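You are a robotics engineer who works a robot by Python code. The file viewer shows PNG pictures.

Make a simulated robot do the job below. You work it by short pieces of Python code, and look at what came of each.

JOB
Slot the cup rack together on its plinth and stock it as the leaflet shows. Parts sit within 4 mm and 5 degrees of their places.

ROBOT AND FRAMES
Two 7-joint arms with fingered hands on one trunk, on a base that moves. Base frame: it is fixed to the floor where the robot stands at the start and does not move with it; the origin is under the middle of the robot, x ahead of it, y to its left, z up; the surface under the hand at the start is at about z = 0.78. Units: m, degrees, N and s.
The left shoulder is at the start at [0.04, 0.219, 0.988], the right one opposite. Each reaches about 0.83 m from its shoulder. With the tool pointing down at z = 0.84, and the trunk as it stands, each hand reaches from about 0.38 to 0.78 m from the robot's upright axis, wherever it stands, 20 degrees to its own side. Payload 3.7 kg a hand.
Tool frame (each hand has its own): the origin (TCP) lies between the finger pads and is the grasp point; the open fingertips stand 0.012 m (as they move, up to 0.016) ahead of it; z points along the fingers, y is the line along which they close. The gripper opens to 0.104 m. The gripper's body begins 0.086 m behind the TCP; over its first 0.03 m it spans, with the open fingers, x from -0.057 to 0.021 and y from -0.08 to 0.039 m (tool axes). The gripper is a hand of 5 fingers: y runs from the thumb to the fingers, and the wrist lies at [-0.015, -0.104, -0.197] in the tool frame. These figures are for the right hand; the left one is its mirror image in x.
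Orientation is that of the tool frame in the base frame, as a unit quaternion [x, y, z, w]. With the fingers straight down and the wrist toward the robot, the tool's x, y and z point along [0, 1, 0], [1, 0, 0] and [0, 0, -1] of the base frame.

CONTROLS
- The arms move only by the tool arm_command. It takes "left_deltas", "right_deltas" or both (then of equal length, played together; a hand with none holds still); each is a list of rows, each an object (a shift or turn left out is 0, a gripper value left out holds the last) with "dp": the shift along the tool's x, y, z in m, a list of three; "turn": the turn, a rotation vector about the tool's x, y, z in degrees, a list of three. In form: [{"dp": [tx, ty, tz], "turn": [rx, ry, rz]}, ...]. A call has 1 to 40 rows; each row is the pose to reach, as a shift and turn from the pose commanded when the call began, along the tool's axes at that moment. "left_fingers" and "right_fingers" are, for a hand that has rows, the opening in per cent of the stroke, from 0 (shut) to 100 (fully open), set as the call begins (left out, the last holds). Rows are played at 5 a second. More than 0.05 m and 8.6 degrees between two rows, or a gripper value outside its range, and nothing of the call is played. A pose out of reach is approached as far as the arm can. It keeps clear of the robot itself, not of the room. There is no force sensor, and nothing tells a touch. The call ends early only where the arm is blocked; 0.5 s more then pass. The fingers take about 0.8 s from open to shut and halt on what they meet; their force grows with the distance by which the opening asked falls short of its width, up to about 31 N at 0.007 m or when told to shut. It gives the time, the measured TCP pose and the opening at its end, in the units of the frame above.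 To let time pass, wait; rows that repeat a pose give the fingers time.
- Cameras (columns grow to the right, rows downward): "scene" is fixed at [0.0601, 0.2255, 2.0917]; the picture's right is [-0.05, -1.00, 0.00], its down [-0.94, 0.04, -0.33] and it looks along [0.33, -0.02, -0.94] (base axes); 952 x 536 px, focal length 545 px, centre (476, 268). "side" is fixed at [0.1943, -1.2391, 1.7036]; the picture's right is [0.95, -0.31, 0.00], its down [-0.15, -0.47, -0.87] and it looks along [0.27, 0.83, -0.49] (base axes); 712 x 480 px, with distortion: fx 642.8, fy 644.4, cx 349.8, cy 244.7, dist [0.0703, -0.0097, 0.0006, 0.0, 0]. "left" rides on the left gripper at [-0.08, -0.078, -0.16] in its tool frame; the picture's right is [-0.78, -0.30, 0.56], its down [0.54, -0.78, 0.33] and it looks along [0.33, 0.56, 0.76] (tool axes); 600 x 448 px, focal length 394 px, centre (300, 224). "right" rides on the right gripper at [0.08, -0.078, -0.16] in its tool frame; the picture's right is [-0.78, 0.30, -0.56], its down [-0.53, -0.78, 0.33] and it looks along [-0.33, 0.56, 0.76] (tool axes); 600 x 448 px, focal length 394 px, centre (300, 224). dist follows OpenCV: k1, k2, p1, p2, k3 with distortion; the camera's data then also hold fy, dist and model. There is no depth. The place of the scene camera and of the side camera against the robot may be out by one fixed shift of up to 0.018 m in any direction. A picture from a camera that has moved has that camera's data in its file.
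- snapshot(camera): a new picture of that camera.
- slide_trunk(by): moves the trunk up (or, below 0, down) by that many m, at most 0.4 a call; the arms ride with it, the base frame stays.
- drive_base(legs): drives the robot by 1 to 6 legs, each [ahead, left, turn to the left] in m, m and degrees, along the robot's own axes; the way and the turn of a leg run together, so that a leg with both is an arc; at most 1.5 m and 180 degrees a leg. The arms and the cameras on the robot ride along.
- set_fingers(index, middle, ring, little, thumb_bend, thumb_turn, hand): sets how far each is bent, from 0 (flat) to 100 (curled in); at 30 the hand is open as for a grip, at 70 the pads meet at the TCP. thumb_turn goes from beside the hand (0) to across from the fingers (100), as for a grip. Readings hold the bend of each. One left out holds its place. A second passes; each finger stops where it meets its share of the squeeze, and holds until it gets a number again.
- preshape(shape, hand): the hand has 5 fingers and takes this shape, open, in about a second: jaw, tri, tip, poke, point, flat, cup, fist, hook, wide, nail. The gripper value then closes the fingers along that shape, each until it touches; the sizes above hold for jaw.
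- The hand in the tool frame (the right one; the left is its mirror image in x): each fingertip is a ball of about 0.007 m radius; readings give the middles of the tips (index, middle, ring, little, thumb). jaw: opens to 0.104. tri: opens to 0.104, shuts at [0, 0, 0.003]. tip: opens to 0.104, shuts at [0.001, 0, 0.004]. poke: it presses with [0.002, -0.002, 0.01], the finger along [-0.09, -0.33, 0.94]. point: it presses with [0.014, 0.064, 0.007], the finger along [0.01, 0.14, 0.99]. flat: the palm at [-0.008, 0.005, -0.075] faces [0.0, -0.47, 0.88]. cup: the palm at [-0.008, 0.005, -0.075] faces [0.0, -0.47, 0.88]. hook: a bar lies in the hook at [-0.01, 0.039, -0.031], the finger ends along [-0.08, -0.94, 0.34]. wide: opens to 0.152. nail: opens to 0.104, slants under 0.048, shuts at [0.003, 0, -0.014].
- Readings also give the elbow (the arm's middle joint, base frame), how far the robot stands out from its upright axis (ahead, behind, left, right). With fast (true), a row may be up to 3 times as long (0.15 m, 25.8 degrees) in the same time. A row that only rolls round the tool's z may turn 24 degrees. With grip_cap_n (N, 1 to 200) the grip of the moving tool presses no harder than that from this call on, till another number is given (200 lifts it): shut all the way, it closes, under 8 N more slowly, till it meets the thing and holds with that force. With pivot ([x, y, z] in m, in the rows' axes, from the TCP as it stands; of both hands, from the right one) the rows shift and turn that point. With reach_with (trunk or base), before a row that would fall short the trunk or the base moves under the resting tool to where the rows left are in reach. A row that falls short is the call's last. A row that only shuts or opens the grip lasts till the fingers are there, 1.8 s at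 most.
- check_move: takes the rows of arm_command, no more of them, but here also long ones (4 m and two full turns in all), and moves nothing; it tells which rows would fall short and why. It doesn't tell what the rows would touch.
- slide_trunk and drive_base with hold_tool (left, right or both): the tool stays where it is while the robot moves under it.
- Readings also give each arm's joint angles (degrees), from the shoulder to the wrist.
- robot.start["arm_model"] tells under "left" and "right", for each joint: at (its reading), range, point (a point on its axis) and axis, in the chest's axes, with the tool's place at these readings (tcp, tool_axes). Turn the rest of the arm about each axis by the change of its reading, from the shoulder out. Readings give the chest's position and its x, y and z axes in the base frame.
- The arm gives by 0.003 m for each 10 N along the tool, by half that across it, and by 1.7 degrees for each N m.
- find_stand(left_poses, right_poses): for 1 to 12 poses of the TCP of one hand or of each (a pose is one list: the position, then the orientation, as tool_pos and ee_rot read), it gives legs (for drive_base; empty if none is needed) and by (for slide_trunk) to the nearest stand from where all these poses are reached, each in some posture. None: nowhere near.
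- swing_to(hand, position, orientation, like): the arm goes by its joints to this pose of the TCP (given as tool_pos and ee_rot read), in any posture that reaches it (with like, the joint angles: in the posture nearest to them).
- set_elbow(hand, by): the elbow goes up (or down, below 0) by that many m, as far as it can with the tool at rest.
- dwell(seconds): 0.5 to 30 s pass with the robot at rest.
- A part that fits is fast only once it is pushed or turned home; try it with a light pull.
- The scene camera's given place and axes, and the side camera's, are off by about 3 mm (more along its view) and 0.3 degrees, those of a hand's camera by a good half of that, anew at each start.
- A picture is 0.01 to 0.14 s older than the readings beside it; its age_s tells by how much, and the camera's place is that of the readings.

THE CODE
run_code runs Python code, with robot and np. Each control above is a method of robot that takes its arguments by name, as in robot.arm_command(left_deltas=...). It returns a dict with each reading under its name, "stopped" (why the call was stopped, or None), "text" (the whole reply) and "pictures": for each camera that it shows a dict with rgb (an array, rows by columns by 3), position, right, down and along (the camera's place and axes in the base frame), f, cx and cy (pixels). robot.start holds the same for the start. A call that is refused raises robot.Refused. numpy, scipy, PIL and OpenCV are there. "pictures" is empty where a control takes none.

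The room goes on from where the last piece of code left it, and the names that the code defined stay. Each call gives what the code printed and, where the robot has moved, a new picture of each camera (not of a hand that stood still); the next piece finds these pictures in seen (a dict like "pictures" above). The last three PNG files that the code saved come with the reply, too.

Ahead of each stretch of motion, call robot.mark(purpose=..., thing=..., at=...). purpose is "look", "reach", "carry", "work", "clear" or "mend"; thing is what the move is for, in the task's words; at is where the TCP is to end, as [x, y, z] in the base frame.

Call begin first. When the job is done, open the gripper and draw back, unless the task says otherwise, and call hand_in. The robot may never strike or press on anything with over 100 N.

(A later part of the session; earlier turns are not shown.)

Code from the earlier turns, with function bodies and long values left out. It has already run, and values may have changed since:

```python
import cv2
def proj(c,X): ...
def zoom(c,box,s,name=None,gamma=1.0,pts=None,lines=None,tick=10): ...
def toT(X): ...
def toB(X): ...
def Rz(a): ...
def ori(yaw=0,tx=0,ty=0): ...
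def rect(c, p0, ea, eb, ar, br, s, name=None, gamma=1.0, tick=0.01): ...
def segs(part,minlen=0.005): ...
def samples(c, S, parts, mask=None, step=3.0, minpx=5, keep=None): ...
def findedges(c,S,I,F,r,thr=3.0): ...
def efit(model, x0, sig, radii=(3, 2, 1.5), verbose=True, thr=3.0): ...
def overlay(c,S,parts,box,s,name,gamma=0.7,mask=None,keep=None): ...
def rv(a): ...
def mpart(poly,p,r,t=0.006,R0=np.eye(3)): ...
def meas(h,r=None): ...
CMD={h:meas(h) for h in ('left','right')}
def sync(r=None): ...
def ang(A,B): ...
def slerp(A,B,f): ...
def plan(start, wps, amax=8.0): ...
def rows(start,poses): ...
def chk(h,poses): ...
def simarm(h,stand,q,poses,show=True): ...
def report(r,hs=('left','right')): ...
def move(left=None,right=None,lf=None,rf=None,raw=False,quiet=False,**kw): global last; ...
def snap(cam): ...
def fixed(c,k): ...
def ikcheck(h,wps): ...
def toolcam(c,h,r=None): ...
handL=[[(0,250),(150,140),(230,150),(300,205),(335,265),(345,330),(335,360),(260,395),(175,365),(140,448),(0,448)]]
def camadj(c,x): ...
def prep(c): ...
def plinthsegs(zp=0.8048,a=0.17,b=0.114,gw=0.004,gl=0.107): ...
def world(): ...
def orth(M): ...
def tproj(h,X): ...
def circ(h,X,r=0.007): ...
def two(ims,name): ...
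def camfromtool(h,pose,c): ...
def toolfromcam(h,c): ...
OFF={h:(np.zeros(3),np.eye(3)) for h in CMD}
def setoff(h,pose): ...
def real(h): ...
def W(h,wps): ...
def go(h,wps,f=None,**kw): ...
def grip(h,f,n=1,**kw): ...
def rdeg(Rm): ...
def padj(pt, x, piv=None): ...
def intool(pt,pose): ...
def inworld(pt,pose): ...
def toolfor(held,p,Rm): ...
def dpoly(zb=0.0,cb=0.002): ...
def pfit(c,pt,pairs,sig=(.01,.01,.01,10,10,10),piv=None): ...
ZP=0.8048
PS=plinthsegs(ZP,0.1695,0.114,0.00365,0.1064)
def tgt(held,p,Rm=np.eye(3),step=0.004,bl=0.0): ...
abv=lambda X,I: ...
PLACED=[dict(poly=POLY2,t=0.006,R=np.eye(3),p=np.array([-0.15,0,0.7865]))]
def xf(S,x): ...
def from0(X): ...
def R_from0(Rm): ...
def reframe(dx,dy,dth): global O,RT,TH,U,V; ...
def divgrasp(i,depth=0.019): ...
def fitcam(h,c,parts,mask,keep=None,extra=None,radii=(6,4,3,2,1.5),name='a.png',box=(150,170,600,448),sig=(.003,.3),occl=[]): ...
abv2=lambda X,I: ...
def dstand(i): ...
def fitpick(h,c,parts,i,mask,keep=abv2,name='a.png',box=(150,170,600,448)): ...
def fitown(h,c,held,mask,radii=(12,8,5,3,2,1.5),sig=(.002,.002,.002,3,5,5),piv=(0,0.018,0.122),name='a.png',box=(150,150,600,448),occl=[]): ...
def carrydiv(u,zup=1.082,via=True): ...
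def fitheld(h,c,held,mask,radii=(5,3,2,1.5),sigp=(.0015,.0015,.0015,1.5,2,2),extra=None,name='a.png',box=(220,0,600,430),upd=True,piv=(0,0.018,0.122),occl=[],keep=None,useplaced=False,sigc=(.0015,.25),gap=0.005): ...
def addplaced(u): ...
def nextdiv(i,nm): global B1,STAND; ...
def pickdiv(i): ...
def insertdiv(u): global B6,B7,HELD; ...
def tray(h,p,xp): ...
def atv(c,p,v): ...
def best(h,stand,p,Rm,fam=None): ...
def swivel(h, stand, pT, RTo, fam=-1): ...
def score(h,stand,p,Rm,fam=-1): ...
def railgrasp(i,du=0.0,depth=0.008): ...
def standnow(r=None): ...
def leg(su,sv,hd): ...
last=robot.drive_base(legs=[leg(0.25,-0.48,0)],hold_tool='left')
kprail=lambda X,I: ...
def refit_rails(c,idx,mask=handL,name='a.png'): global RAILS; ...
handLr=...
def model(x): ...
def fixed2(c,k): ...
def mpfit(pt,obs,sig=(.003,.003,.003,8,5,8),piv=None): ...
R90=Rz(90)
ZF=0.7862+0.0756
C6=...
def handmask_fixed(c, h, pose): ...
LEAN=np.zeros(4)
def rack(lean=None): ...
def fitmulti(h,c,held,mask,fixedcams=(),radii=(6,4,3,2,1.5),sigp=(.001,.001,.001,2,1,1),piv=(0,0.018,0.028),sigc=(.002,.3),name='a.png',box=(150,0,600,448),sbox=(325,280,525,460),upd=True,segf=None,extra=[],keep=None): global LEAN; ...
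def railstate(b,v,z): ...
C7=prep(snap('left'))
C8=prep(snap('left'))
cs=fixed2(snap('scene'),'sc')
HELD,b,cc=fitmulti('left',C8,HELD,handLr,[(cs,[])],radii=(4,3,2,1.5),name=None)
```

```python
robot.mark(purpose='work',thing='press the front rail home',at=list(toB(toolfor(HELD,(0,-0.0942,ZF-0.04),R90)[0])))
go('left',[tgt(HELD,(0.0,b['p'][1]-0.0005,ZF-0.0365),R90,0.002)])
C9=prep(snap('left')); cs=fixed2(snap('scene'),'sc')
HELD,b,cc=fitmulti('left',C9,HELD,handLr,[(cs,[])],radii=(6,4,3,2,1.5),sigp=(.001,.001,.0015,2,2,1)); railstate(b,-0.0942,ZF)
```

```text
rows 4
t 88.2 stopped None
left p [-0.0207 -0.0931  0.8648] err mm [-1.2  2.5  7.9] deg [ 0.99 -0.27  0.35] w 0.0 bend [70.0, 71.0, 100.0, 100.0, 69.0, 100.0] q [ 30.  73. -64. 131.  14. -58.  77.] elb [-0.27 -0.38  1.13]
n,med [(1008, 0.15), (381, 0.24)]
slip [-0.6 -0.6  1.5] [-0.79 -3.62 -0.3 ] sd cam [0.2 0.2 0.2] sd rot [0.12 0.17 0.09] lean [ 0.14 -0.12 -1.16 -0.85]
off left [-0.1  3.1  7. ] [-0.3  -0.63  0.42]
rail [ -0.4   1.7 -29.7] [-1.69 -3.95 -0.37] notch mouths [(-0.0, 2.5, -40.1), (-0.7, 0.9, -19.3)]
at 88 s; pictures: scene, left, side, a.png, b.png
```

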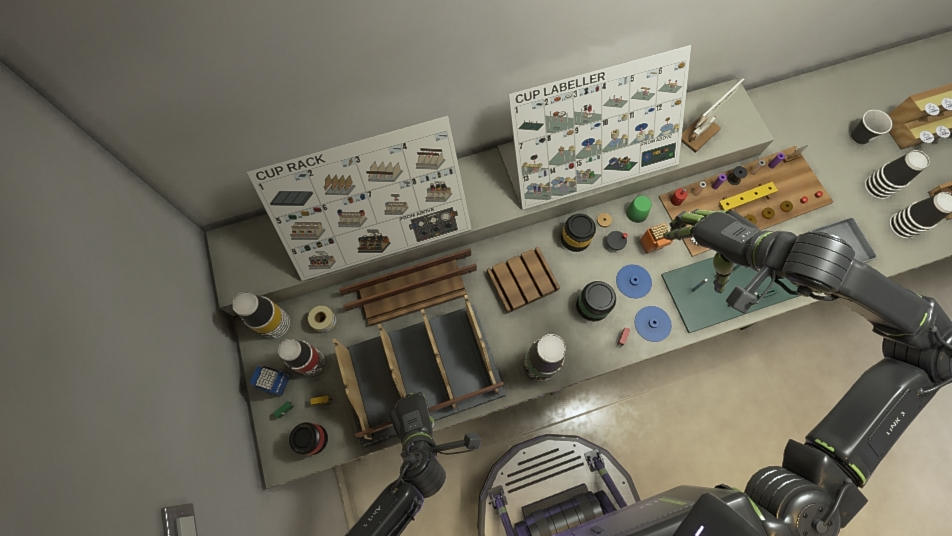

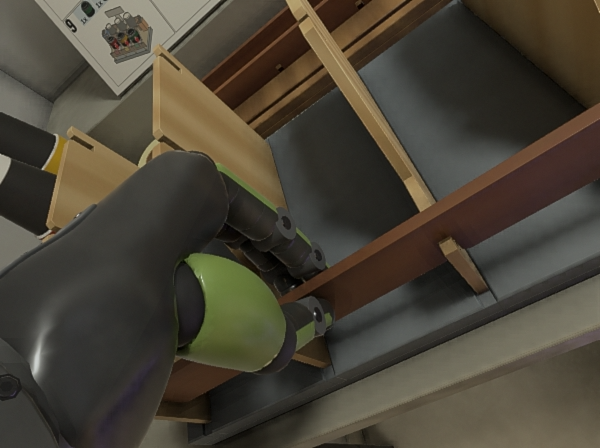

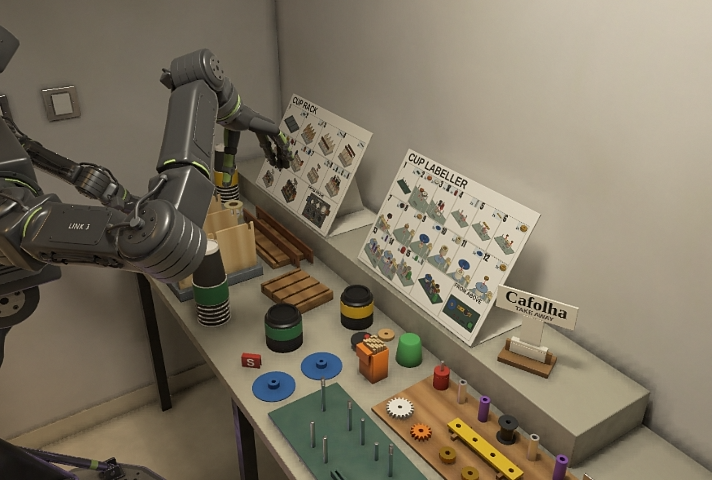

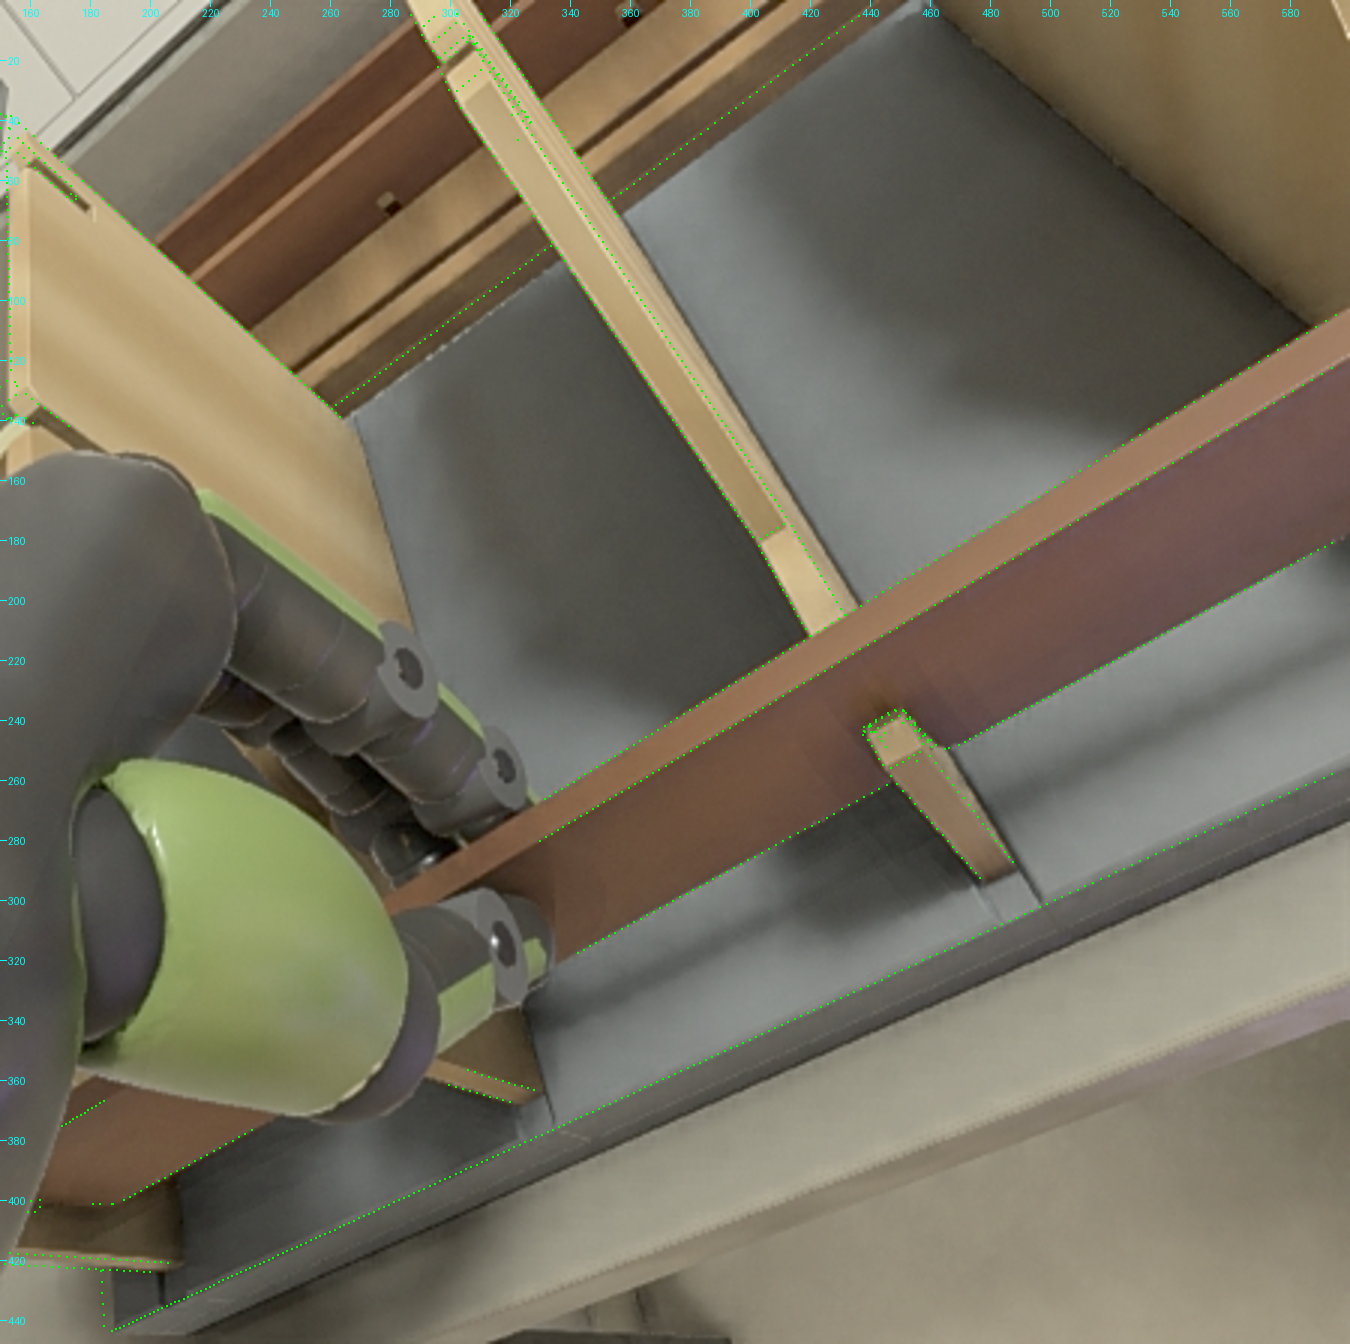

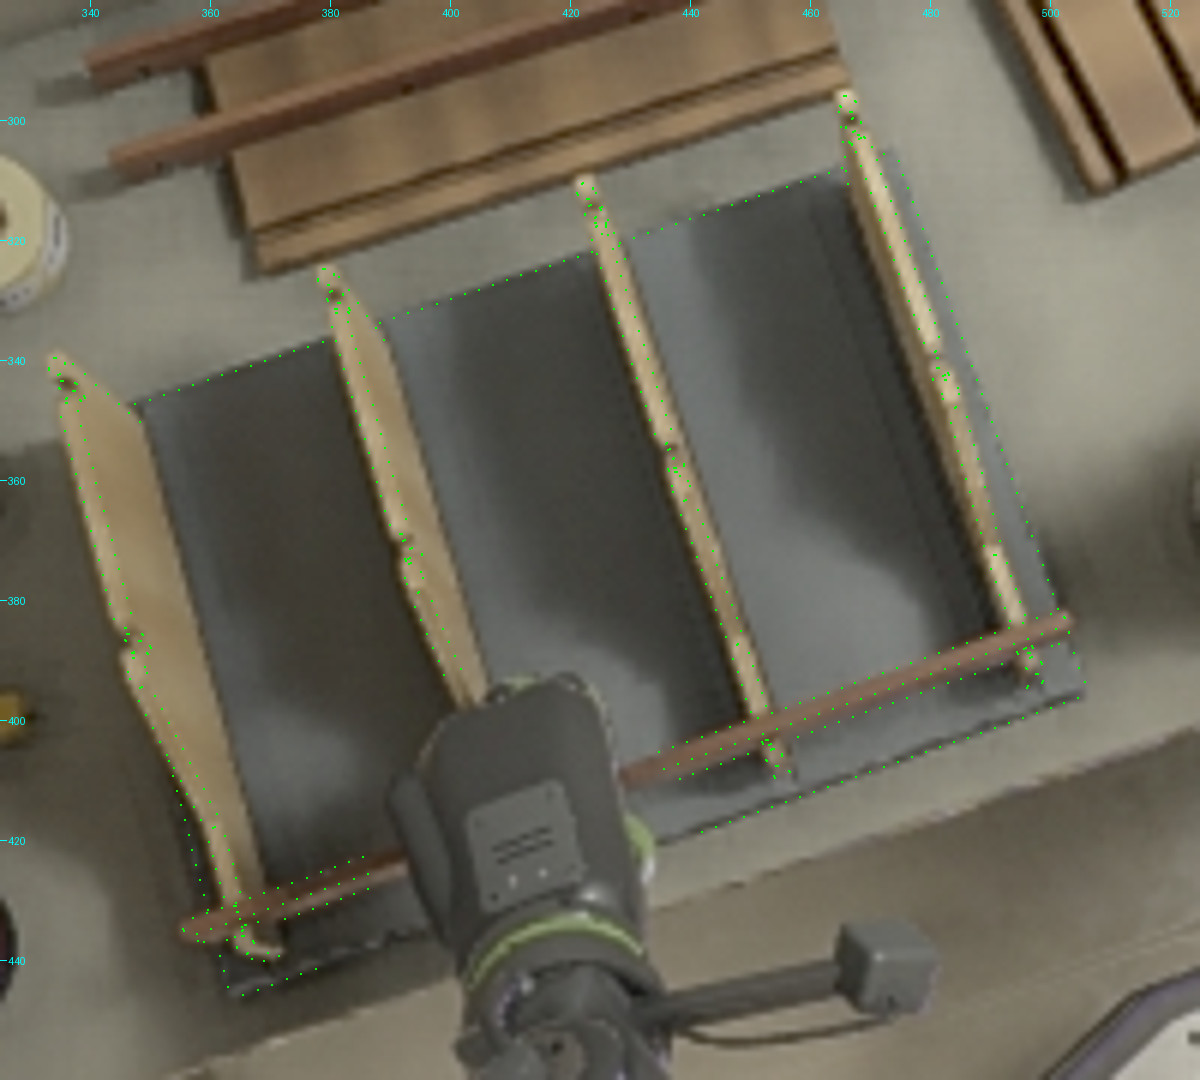

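```python
robot.mark(purpose='mend',thing='ease the front rail into the fourth notch',at=list(toB(real('left')[0])))
pc,Rc_=CMD['left']
base=pc+[0,-0.001,0.004]
move(left=[(base,Rc_),(base,Rz(2.5)@Rc_),(base,Rz(5)@Rc_)],raw=True)
C10=prep(snap('left')); cs=fixed2(snap('scene'),'sc')
OFF['left']=(np.array([0.001,0.002,0.004]),rv([0.2,-0.4,0.3]))
H0=intool(b,real('left'))
HELD,b,cc=fitmulti('left',C10,H0,handLr,[(cs,[])],radii=(8,6,4,3,2,1.5),sigp=(.001,.001,.0015,2,2,1.5)); railstate(b,-0.0942,ZF)
```

```text
rows 3
t 89.4 stopped None
left p [-0.0205 -0.0955  0.8656] err mm [-1.   1.2  4.7] deg [0.61 0.35 0.14] w 0.0 bend [70.0, 70.0, 100.0, 100.0, 69.0, 100.0] q [ 29.  71. -64. 132.  13. -65.  81.] elb [-0.27 -0.38  1.12]
n,med [(1112, 0.21), (371, 0.2)]
slip [ 0.4 -0.7 -0.2] [ 0.36 -0.17  0.36] sd cam [0.2 0.1 0.2] sd rot [0.12 0.19 0.09] lean [-0.46 -0.18 -0.9  -0.89]
off left [1.  1.2 6.4] [0.32 0.4  0.31]
rail [ -0.4   0.5 -27.7] [-1.2  -3.32  0.  ] notch mouths [(-0.1, 0.5, -36.4), (-0.6, 0.6, -19.0)]
at 89 s; pictures: scene, left, side, a.png, b.png
```

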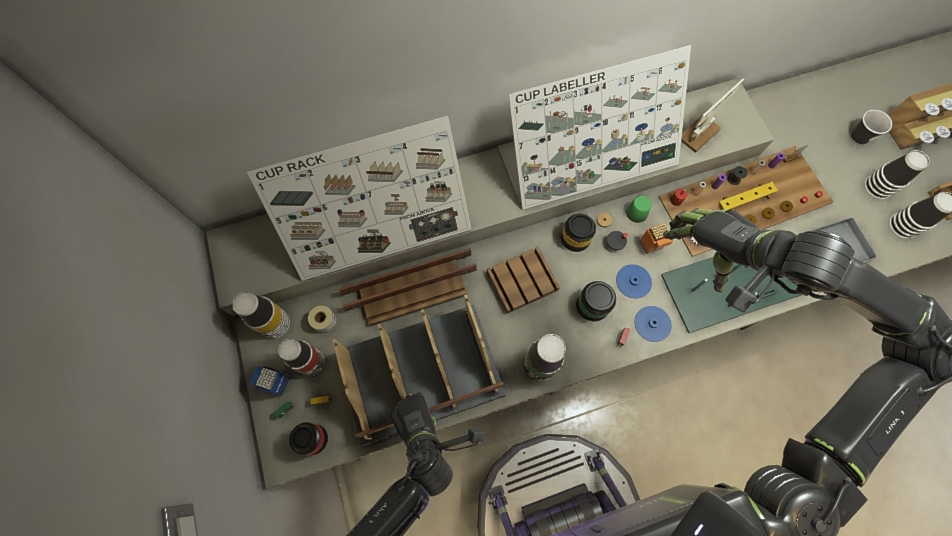

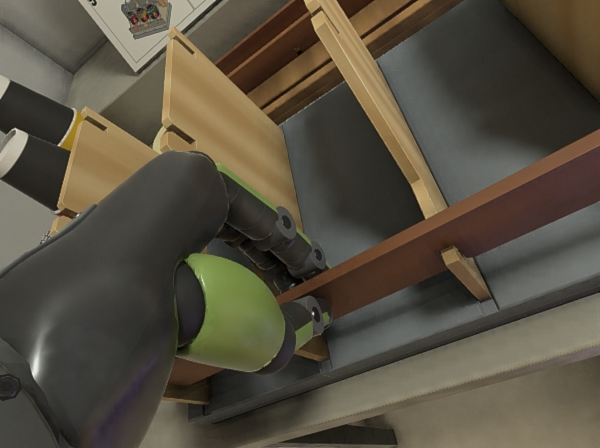

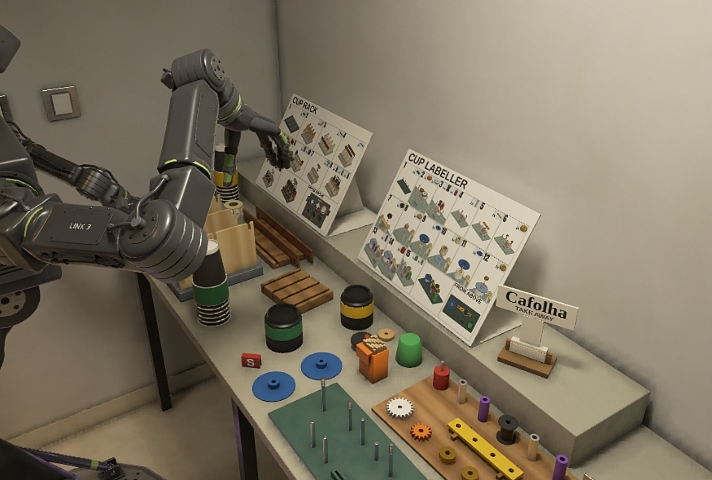

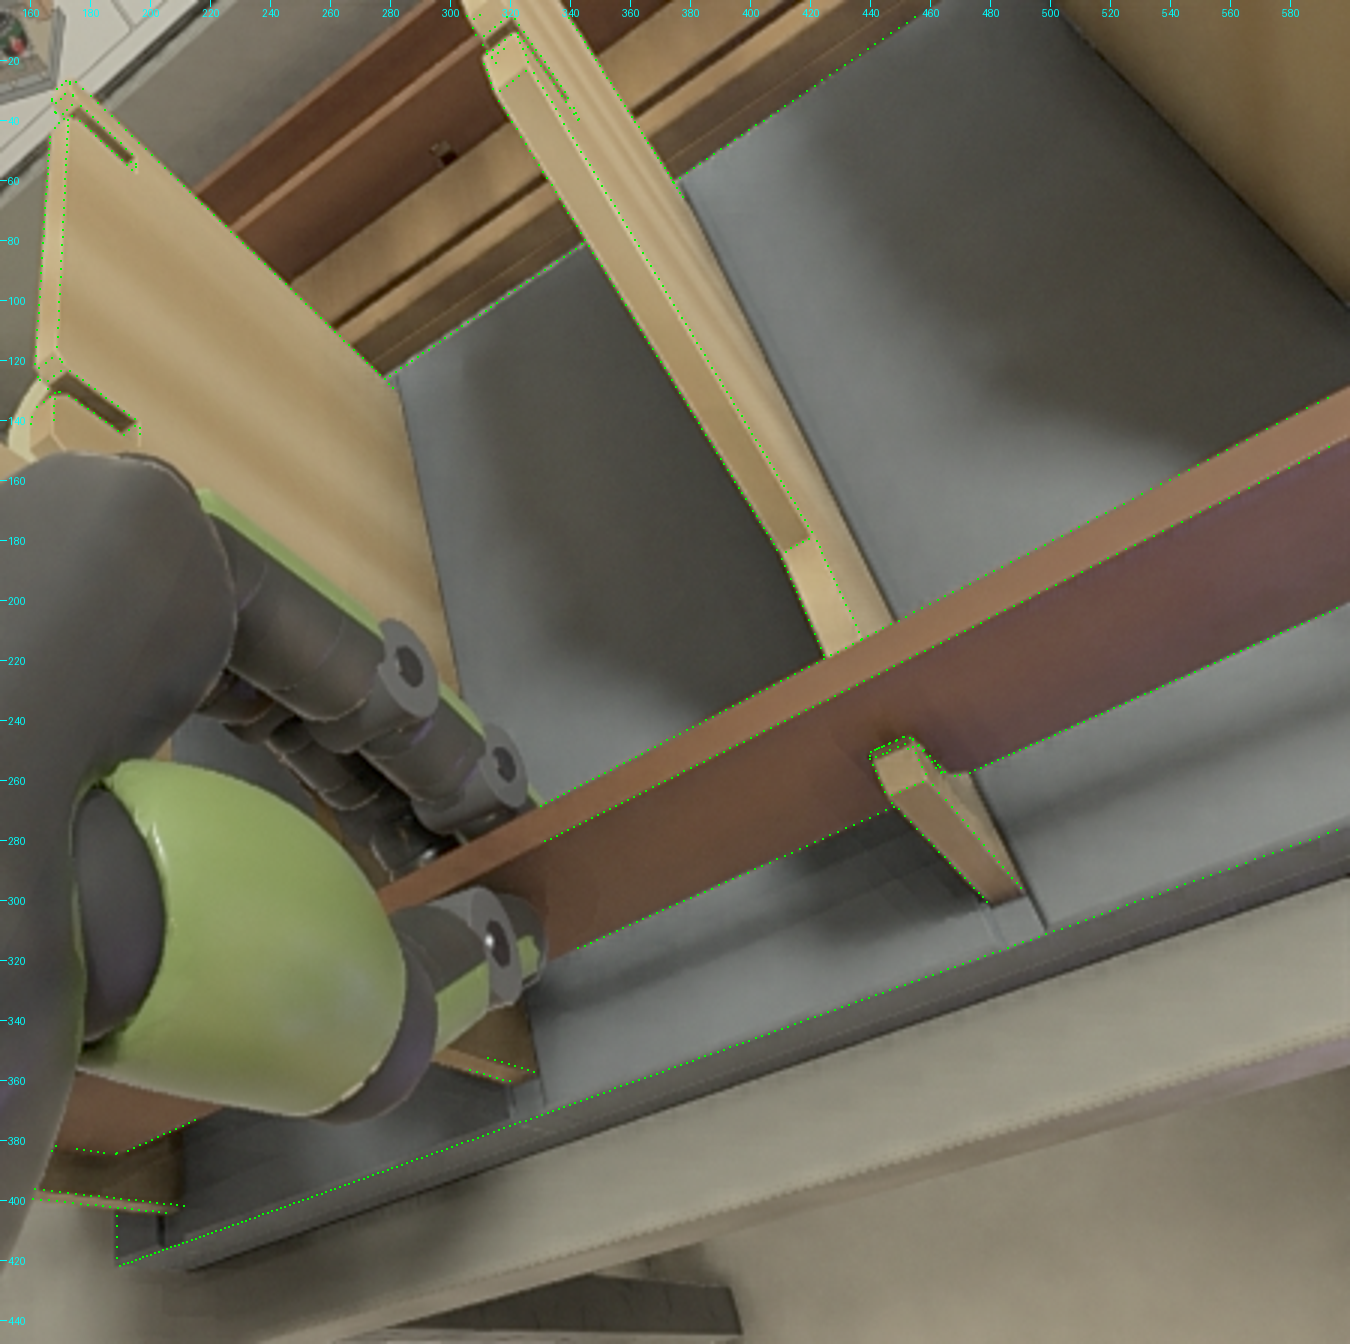

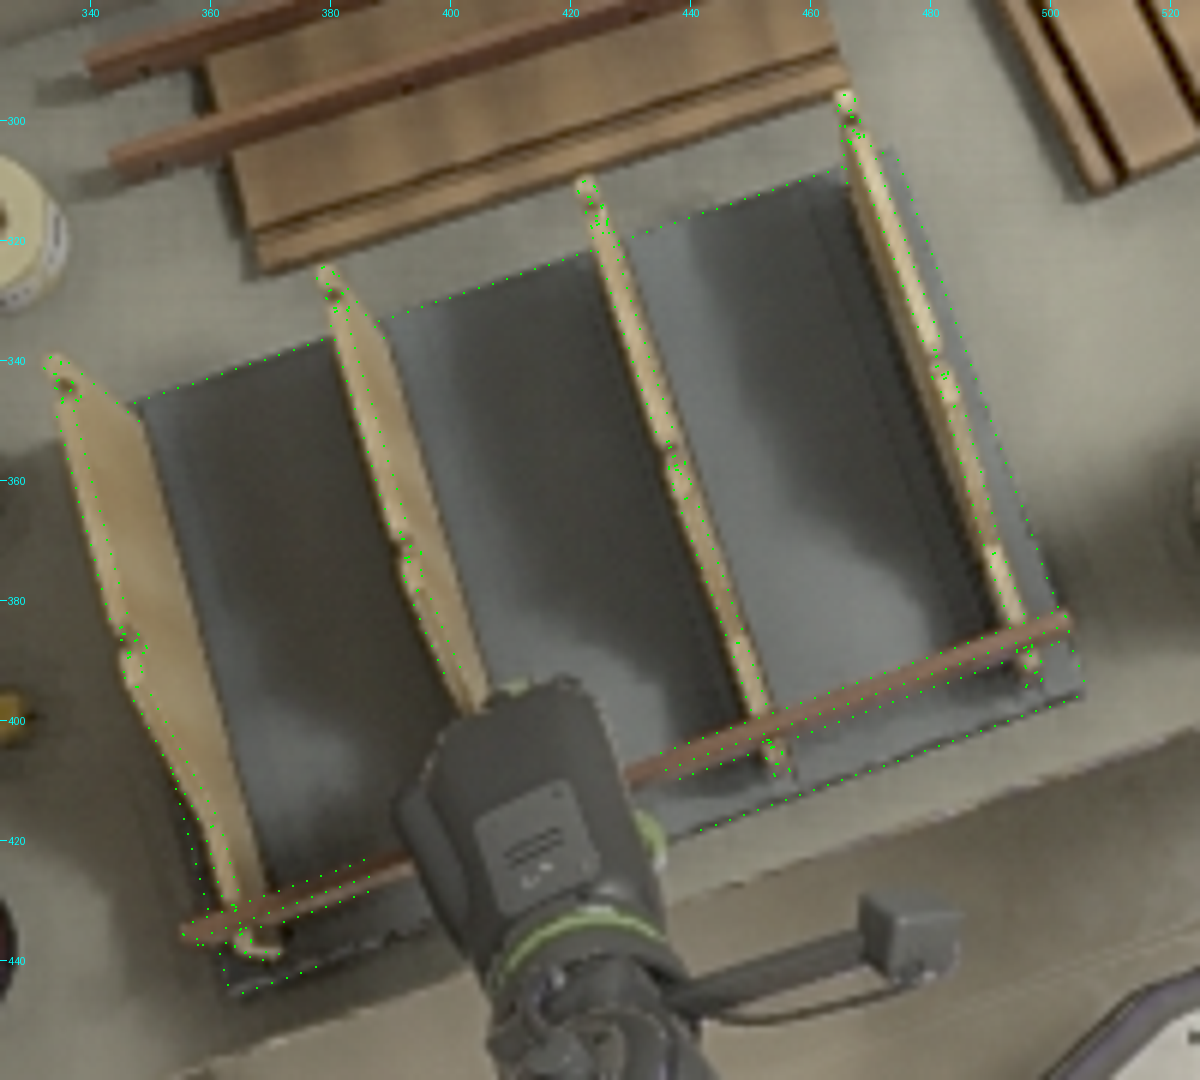

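```python
pc,Rc_=CMD['left']
def relook(name=None):
    global HELD,b,cc,Cx,cs
    Cx=prep(snap('left')); cs=fixed2(snap('scene'),'sc')
    HELD,b,cc=fitmulti('left',Cx,intool(b,real('left')),handLr,[(cs,[])],radii=(8,6,4,3,2,1.5),sigp=(.001,.001,.002,2,2,1.5),name=name); railstate(b,-0.0942,ZF)
R2=Rz(-2.5)@Rc_
move(left=[(pc+[0.0012,0,0.0005],R2),(pc+[0.0025,0,0.0005],R2),(pc+[0.0025,0,-0.0015],R2)],raw=True)
relook()
```

```text
rows 3
t 90.3 stopped None
left p [-0.0201 -0.0952  0.8654] err mm [-3.1  1.5  6. ] deg [0.77 0.07 0.66] w 0.0 bend [70.0, 70.0, 100.0, 100.0, 69.0, 100.0] q [ 29.  72. -64. 132.  13. -62.  79.] elb [-0.27 -0.38  1.12]
n,med [(1115, 0.18), (378, 0.21)]
slip [ 2.2  0.1 -1.4] [-0.59  0.1  -0.58] sd cam [0.2 0.1 0.2] sd rot [0.12 0.17 0.09] lean [-0.34 -0.13 -0.82 -0.84]
off left [-1.3  1.4  7.6] [0.57 0.13 0.67]
rail [ -0.3   0.7 -27.8] [-1.55 -3.49 -0.21] notch mouths [(-0.1, 1.1, -37.0), (-0.6, 0.2, -18.7)]
at 90 s; pictures: scene, side
```

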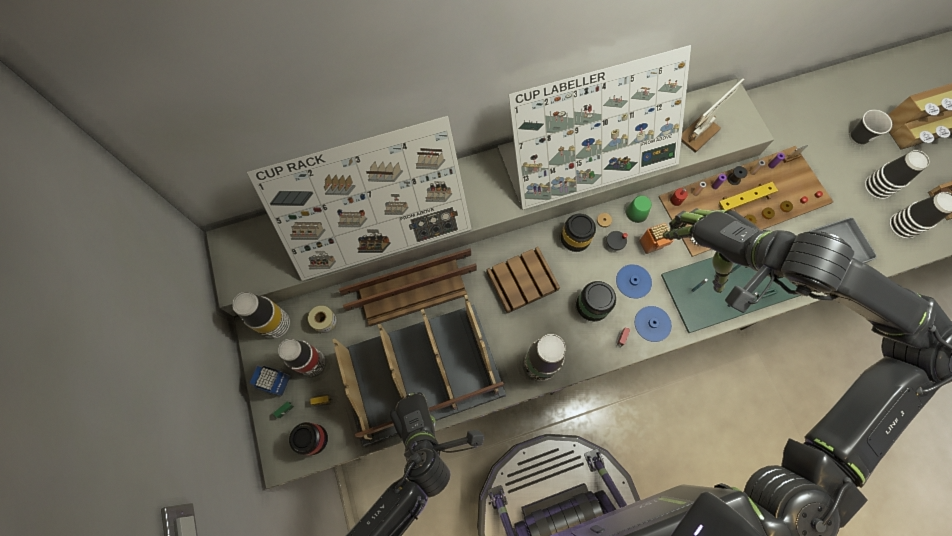

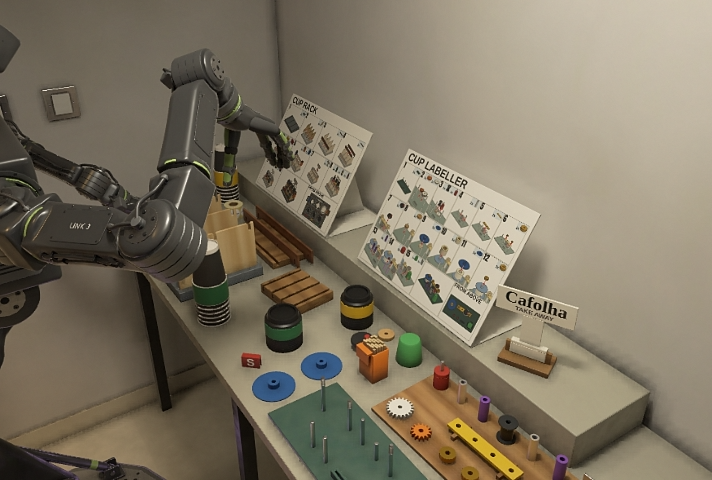

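```python
pc,Rc_=CMD['left']
move(left=[(pc+[-0.0025,0.0005,0.004],Rc_)]*3,lf=18,raw=True)
OFF['left']=(np.array([0.0028,-0.0008,0.002]),rv([0.15,0,0.3]))
p0,R0_=real('left')
robot.mark(purpose='mend',thing='press the high end of the front rail',at=list(toB((0.11,-0.0942,0.885))))
wl=[(p0+[0,0,0.045],R0_,0.02,0.02),((0.112,-0.0975,0.915),ori(0),0.03)]
if ikcheck('left',W('left',wl)):
    go('left',wl); D1=prep(snap('left')); cs=fixed2(snap('scene'),'sc')
    HELD,b,cc=fitmulti('left',D1,intool(b,real('left')),handL,[(cs,[])],radii=(8,6,4,3,2,1.5),sigp=(.002,.002,.002,2,2,1.5)); railstate(b,-0.0942,ZF)
```

```text
rows 3
t 91.4 stopped None
left p [-0.0166 -0.095   0.8641] err mm [2.9 1.2 0.7] deg [ 0.32 -0.27  0.23] w 0.0214 bend [62.0, 63.0, 99.0, 99.0, 62.0, 100.0] q [ 29.  72. -64. 132.  14. -62.  79.] elb [-0.27 -0.38  1.12]
left 8 every row is in reach
rows 8
t 94.1 stopped None
left p [ 0.1102 -0.0967  0.9126] err mm [ 1.  -0.  -0.4] deg [0.24 0.07 0.17] w 0.02 bend [62.0, 63.0, 95.0, 96.0, 62.0, 100.0] q [ 44.  46. -67. 136.  23. -94.  74.] elb [-0.18 -0.27  1.06]
n,med [(864, 0.23), (344, 0.16)]
slip [-0.3 -1.2 -1.6] [ 0.19 -0.24  0.04] sd cam [0.3 0.2 0.2] sd rot [0.17 0.27 0.1 ] lean [-0.99 -0.91 -1.48 -1.32]
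off left [2.7 0.5 1.5] [0.17 0.27 0.33]
rail [ -0.9   0.9 -29.3] [-1.33 -3.47 -0.14] notch mouths [(-0.7, 1.1, -38.3), (-1.2, 0.6, -20.2)]
at 94 s; pictures: scene, left, side, a.png, b.png
```

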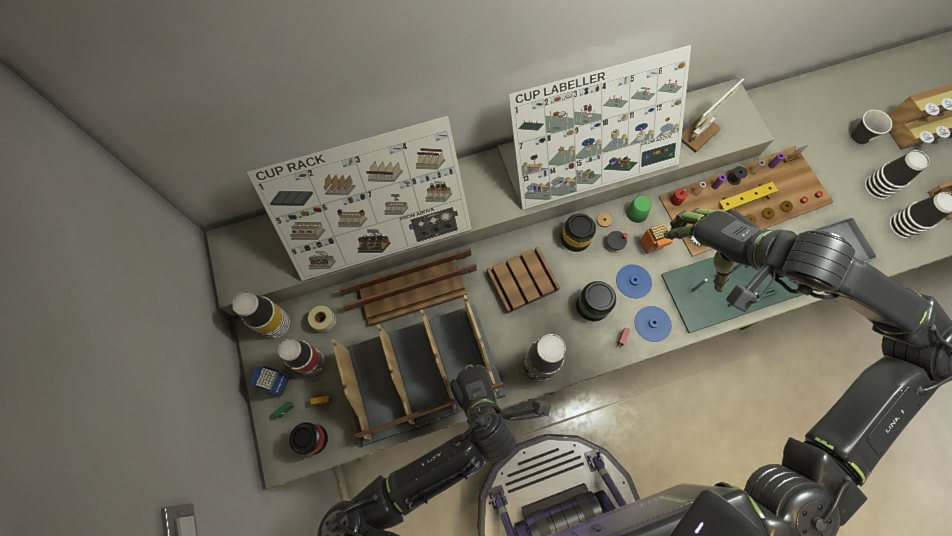

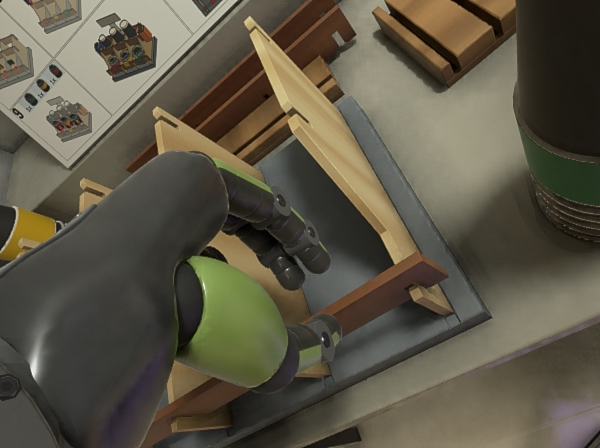

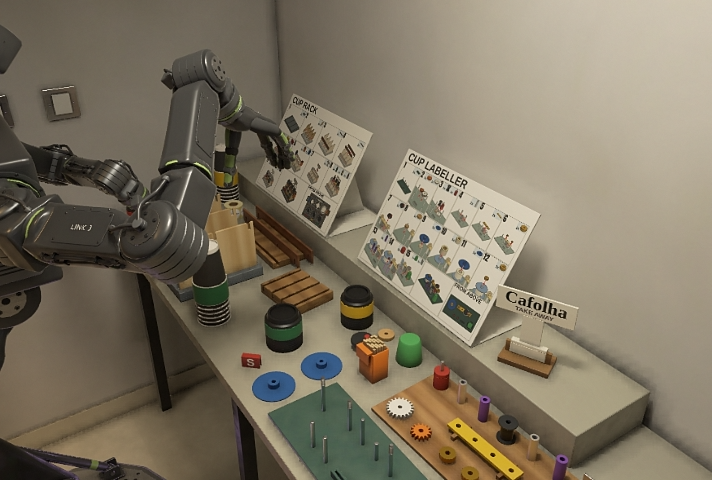

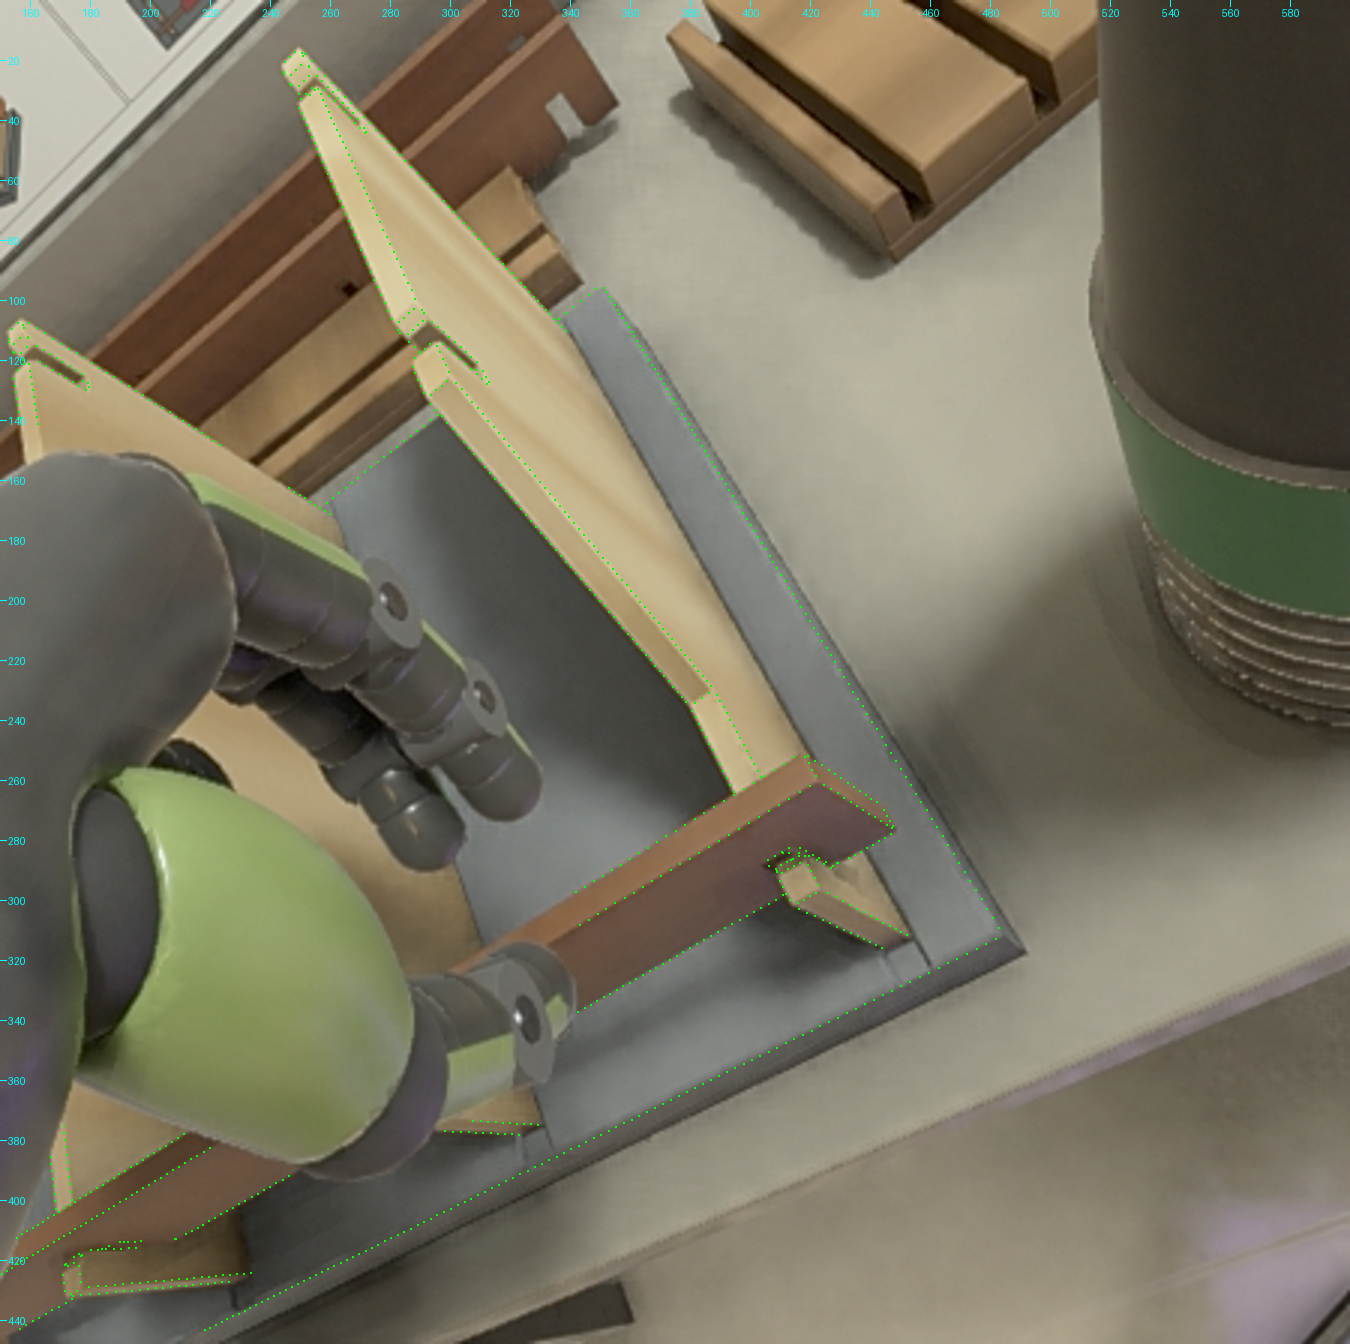

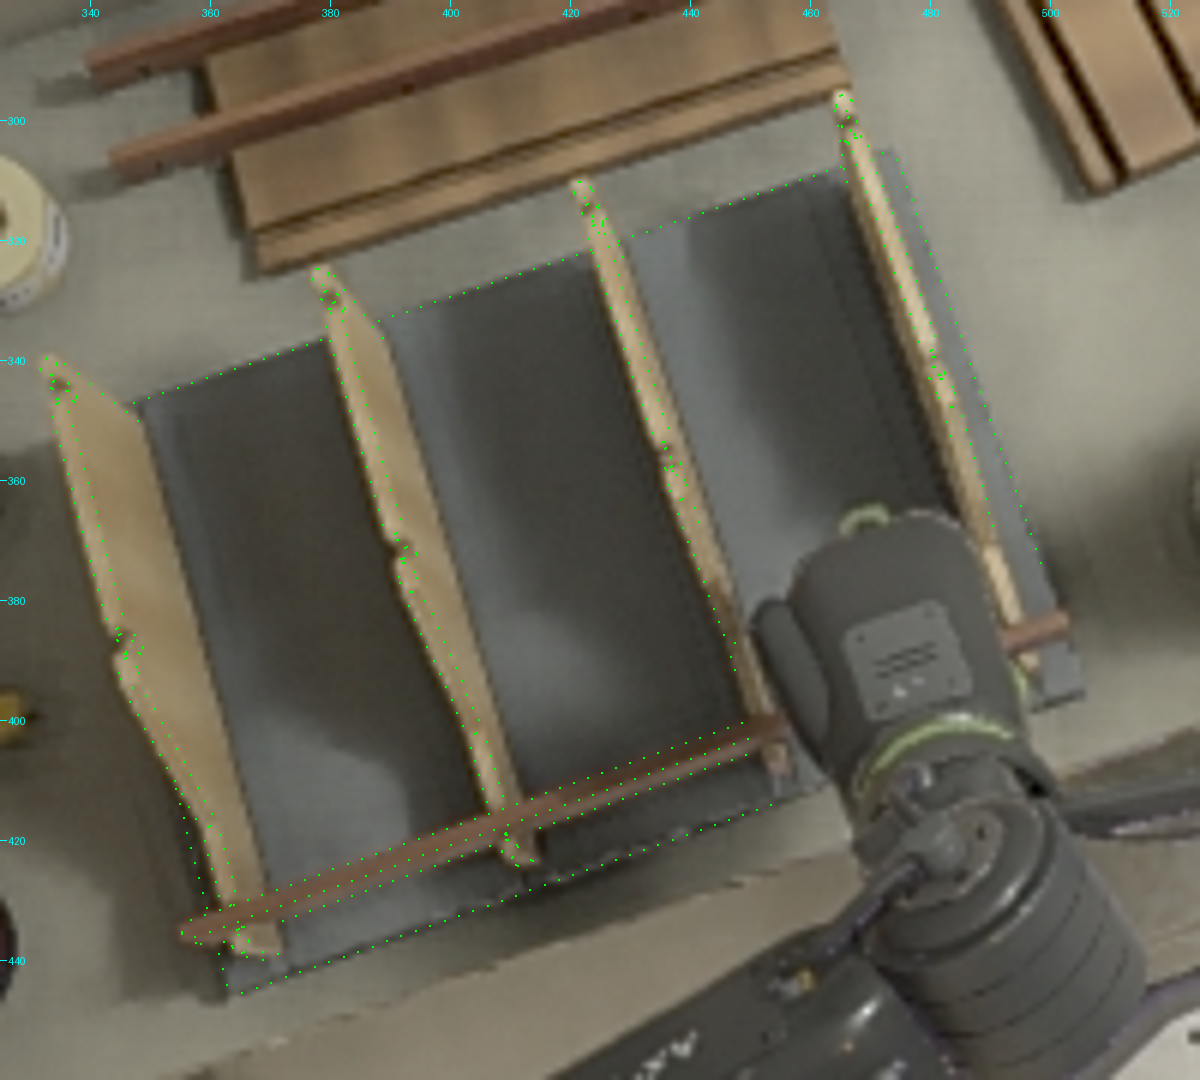

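```python
zoom(D1,(375,230,475,330),12,'a.png',0.65)
rect(cc,(0.153-0.0012,0,0),(0,1,0),(0,0,1),(-0.115,0.02),(0.80,0.94),8,'b.png',0.65,0.005)
rect(cc,(0,-0.0972+0.001,0),(1,0,0),(0,0,1),(0.11,0.18),(0.825,0.895),14,'c.png',0.65,0.005)
```

```text
at 94 s; pictures: a.png, b.png, c.png
```

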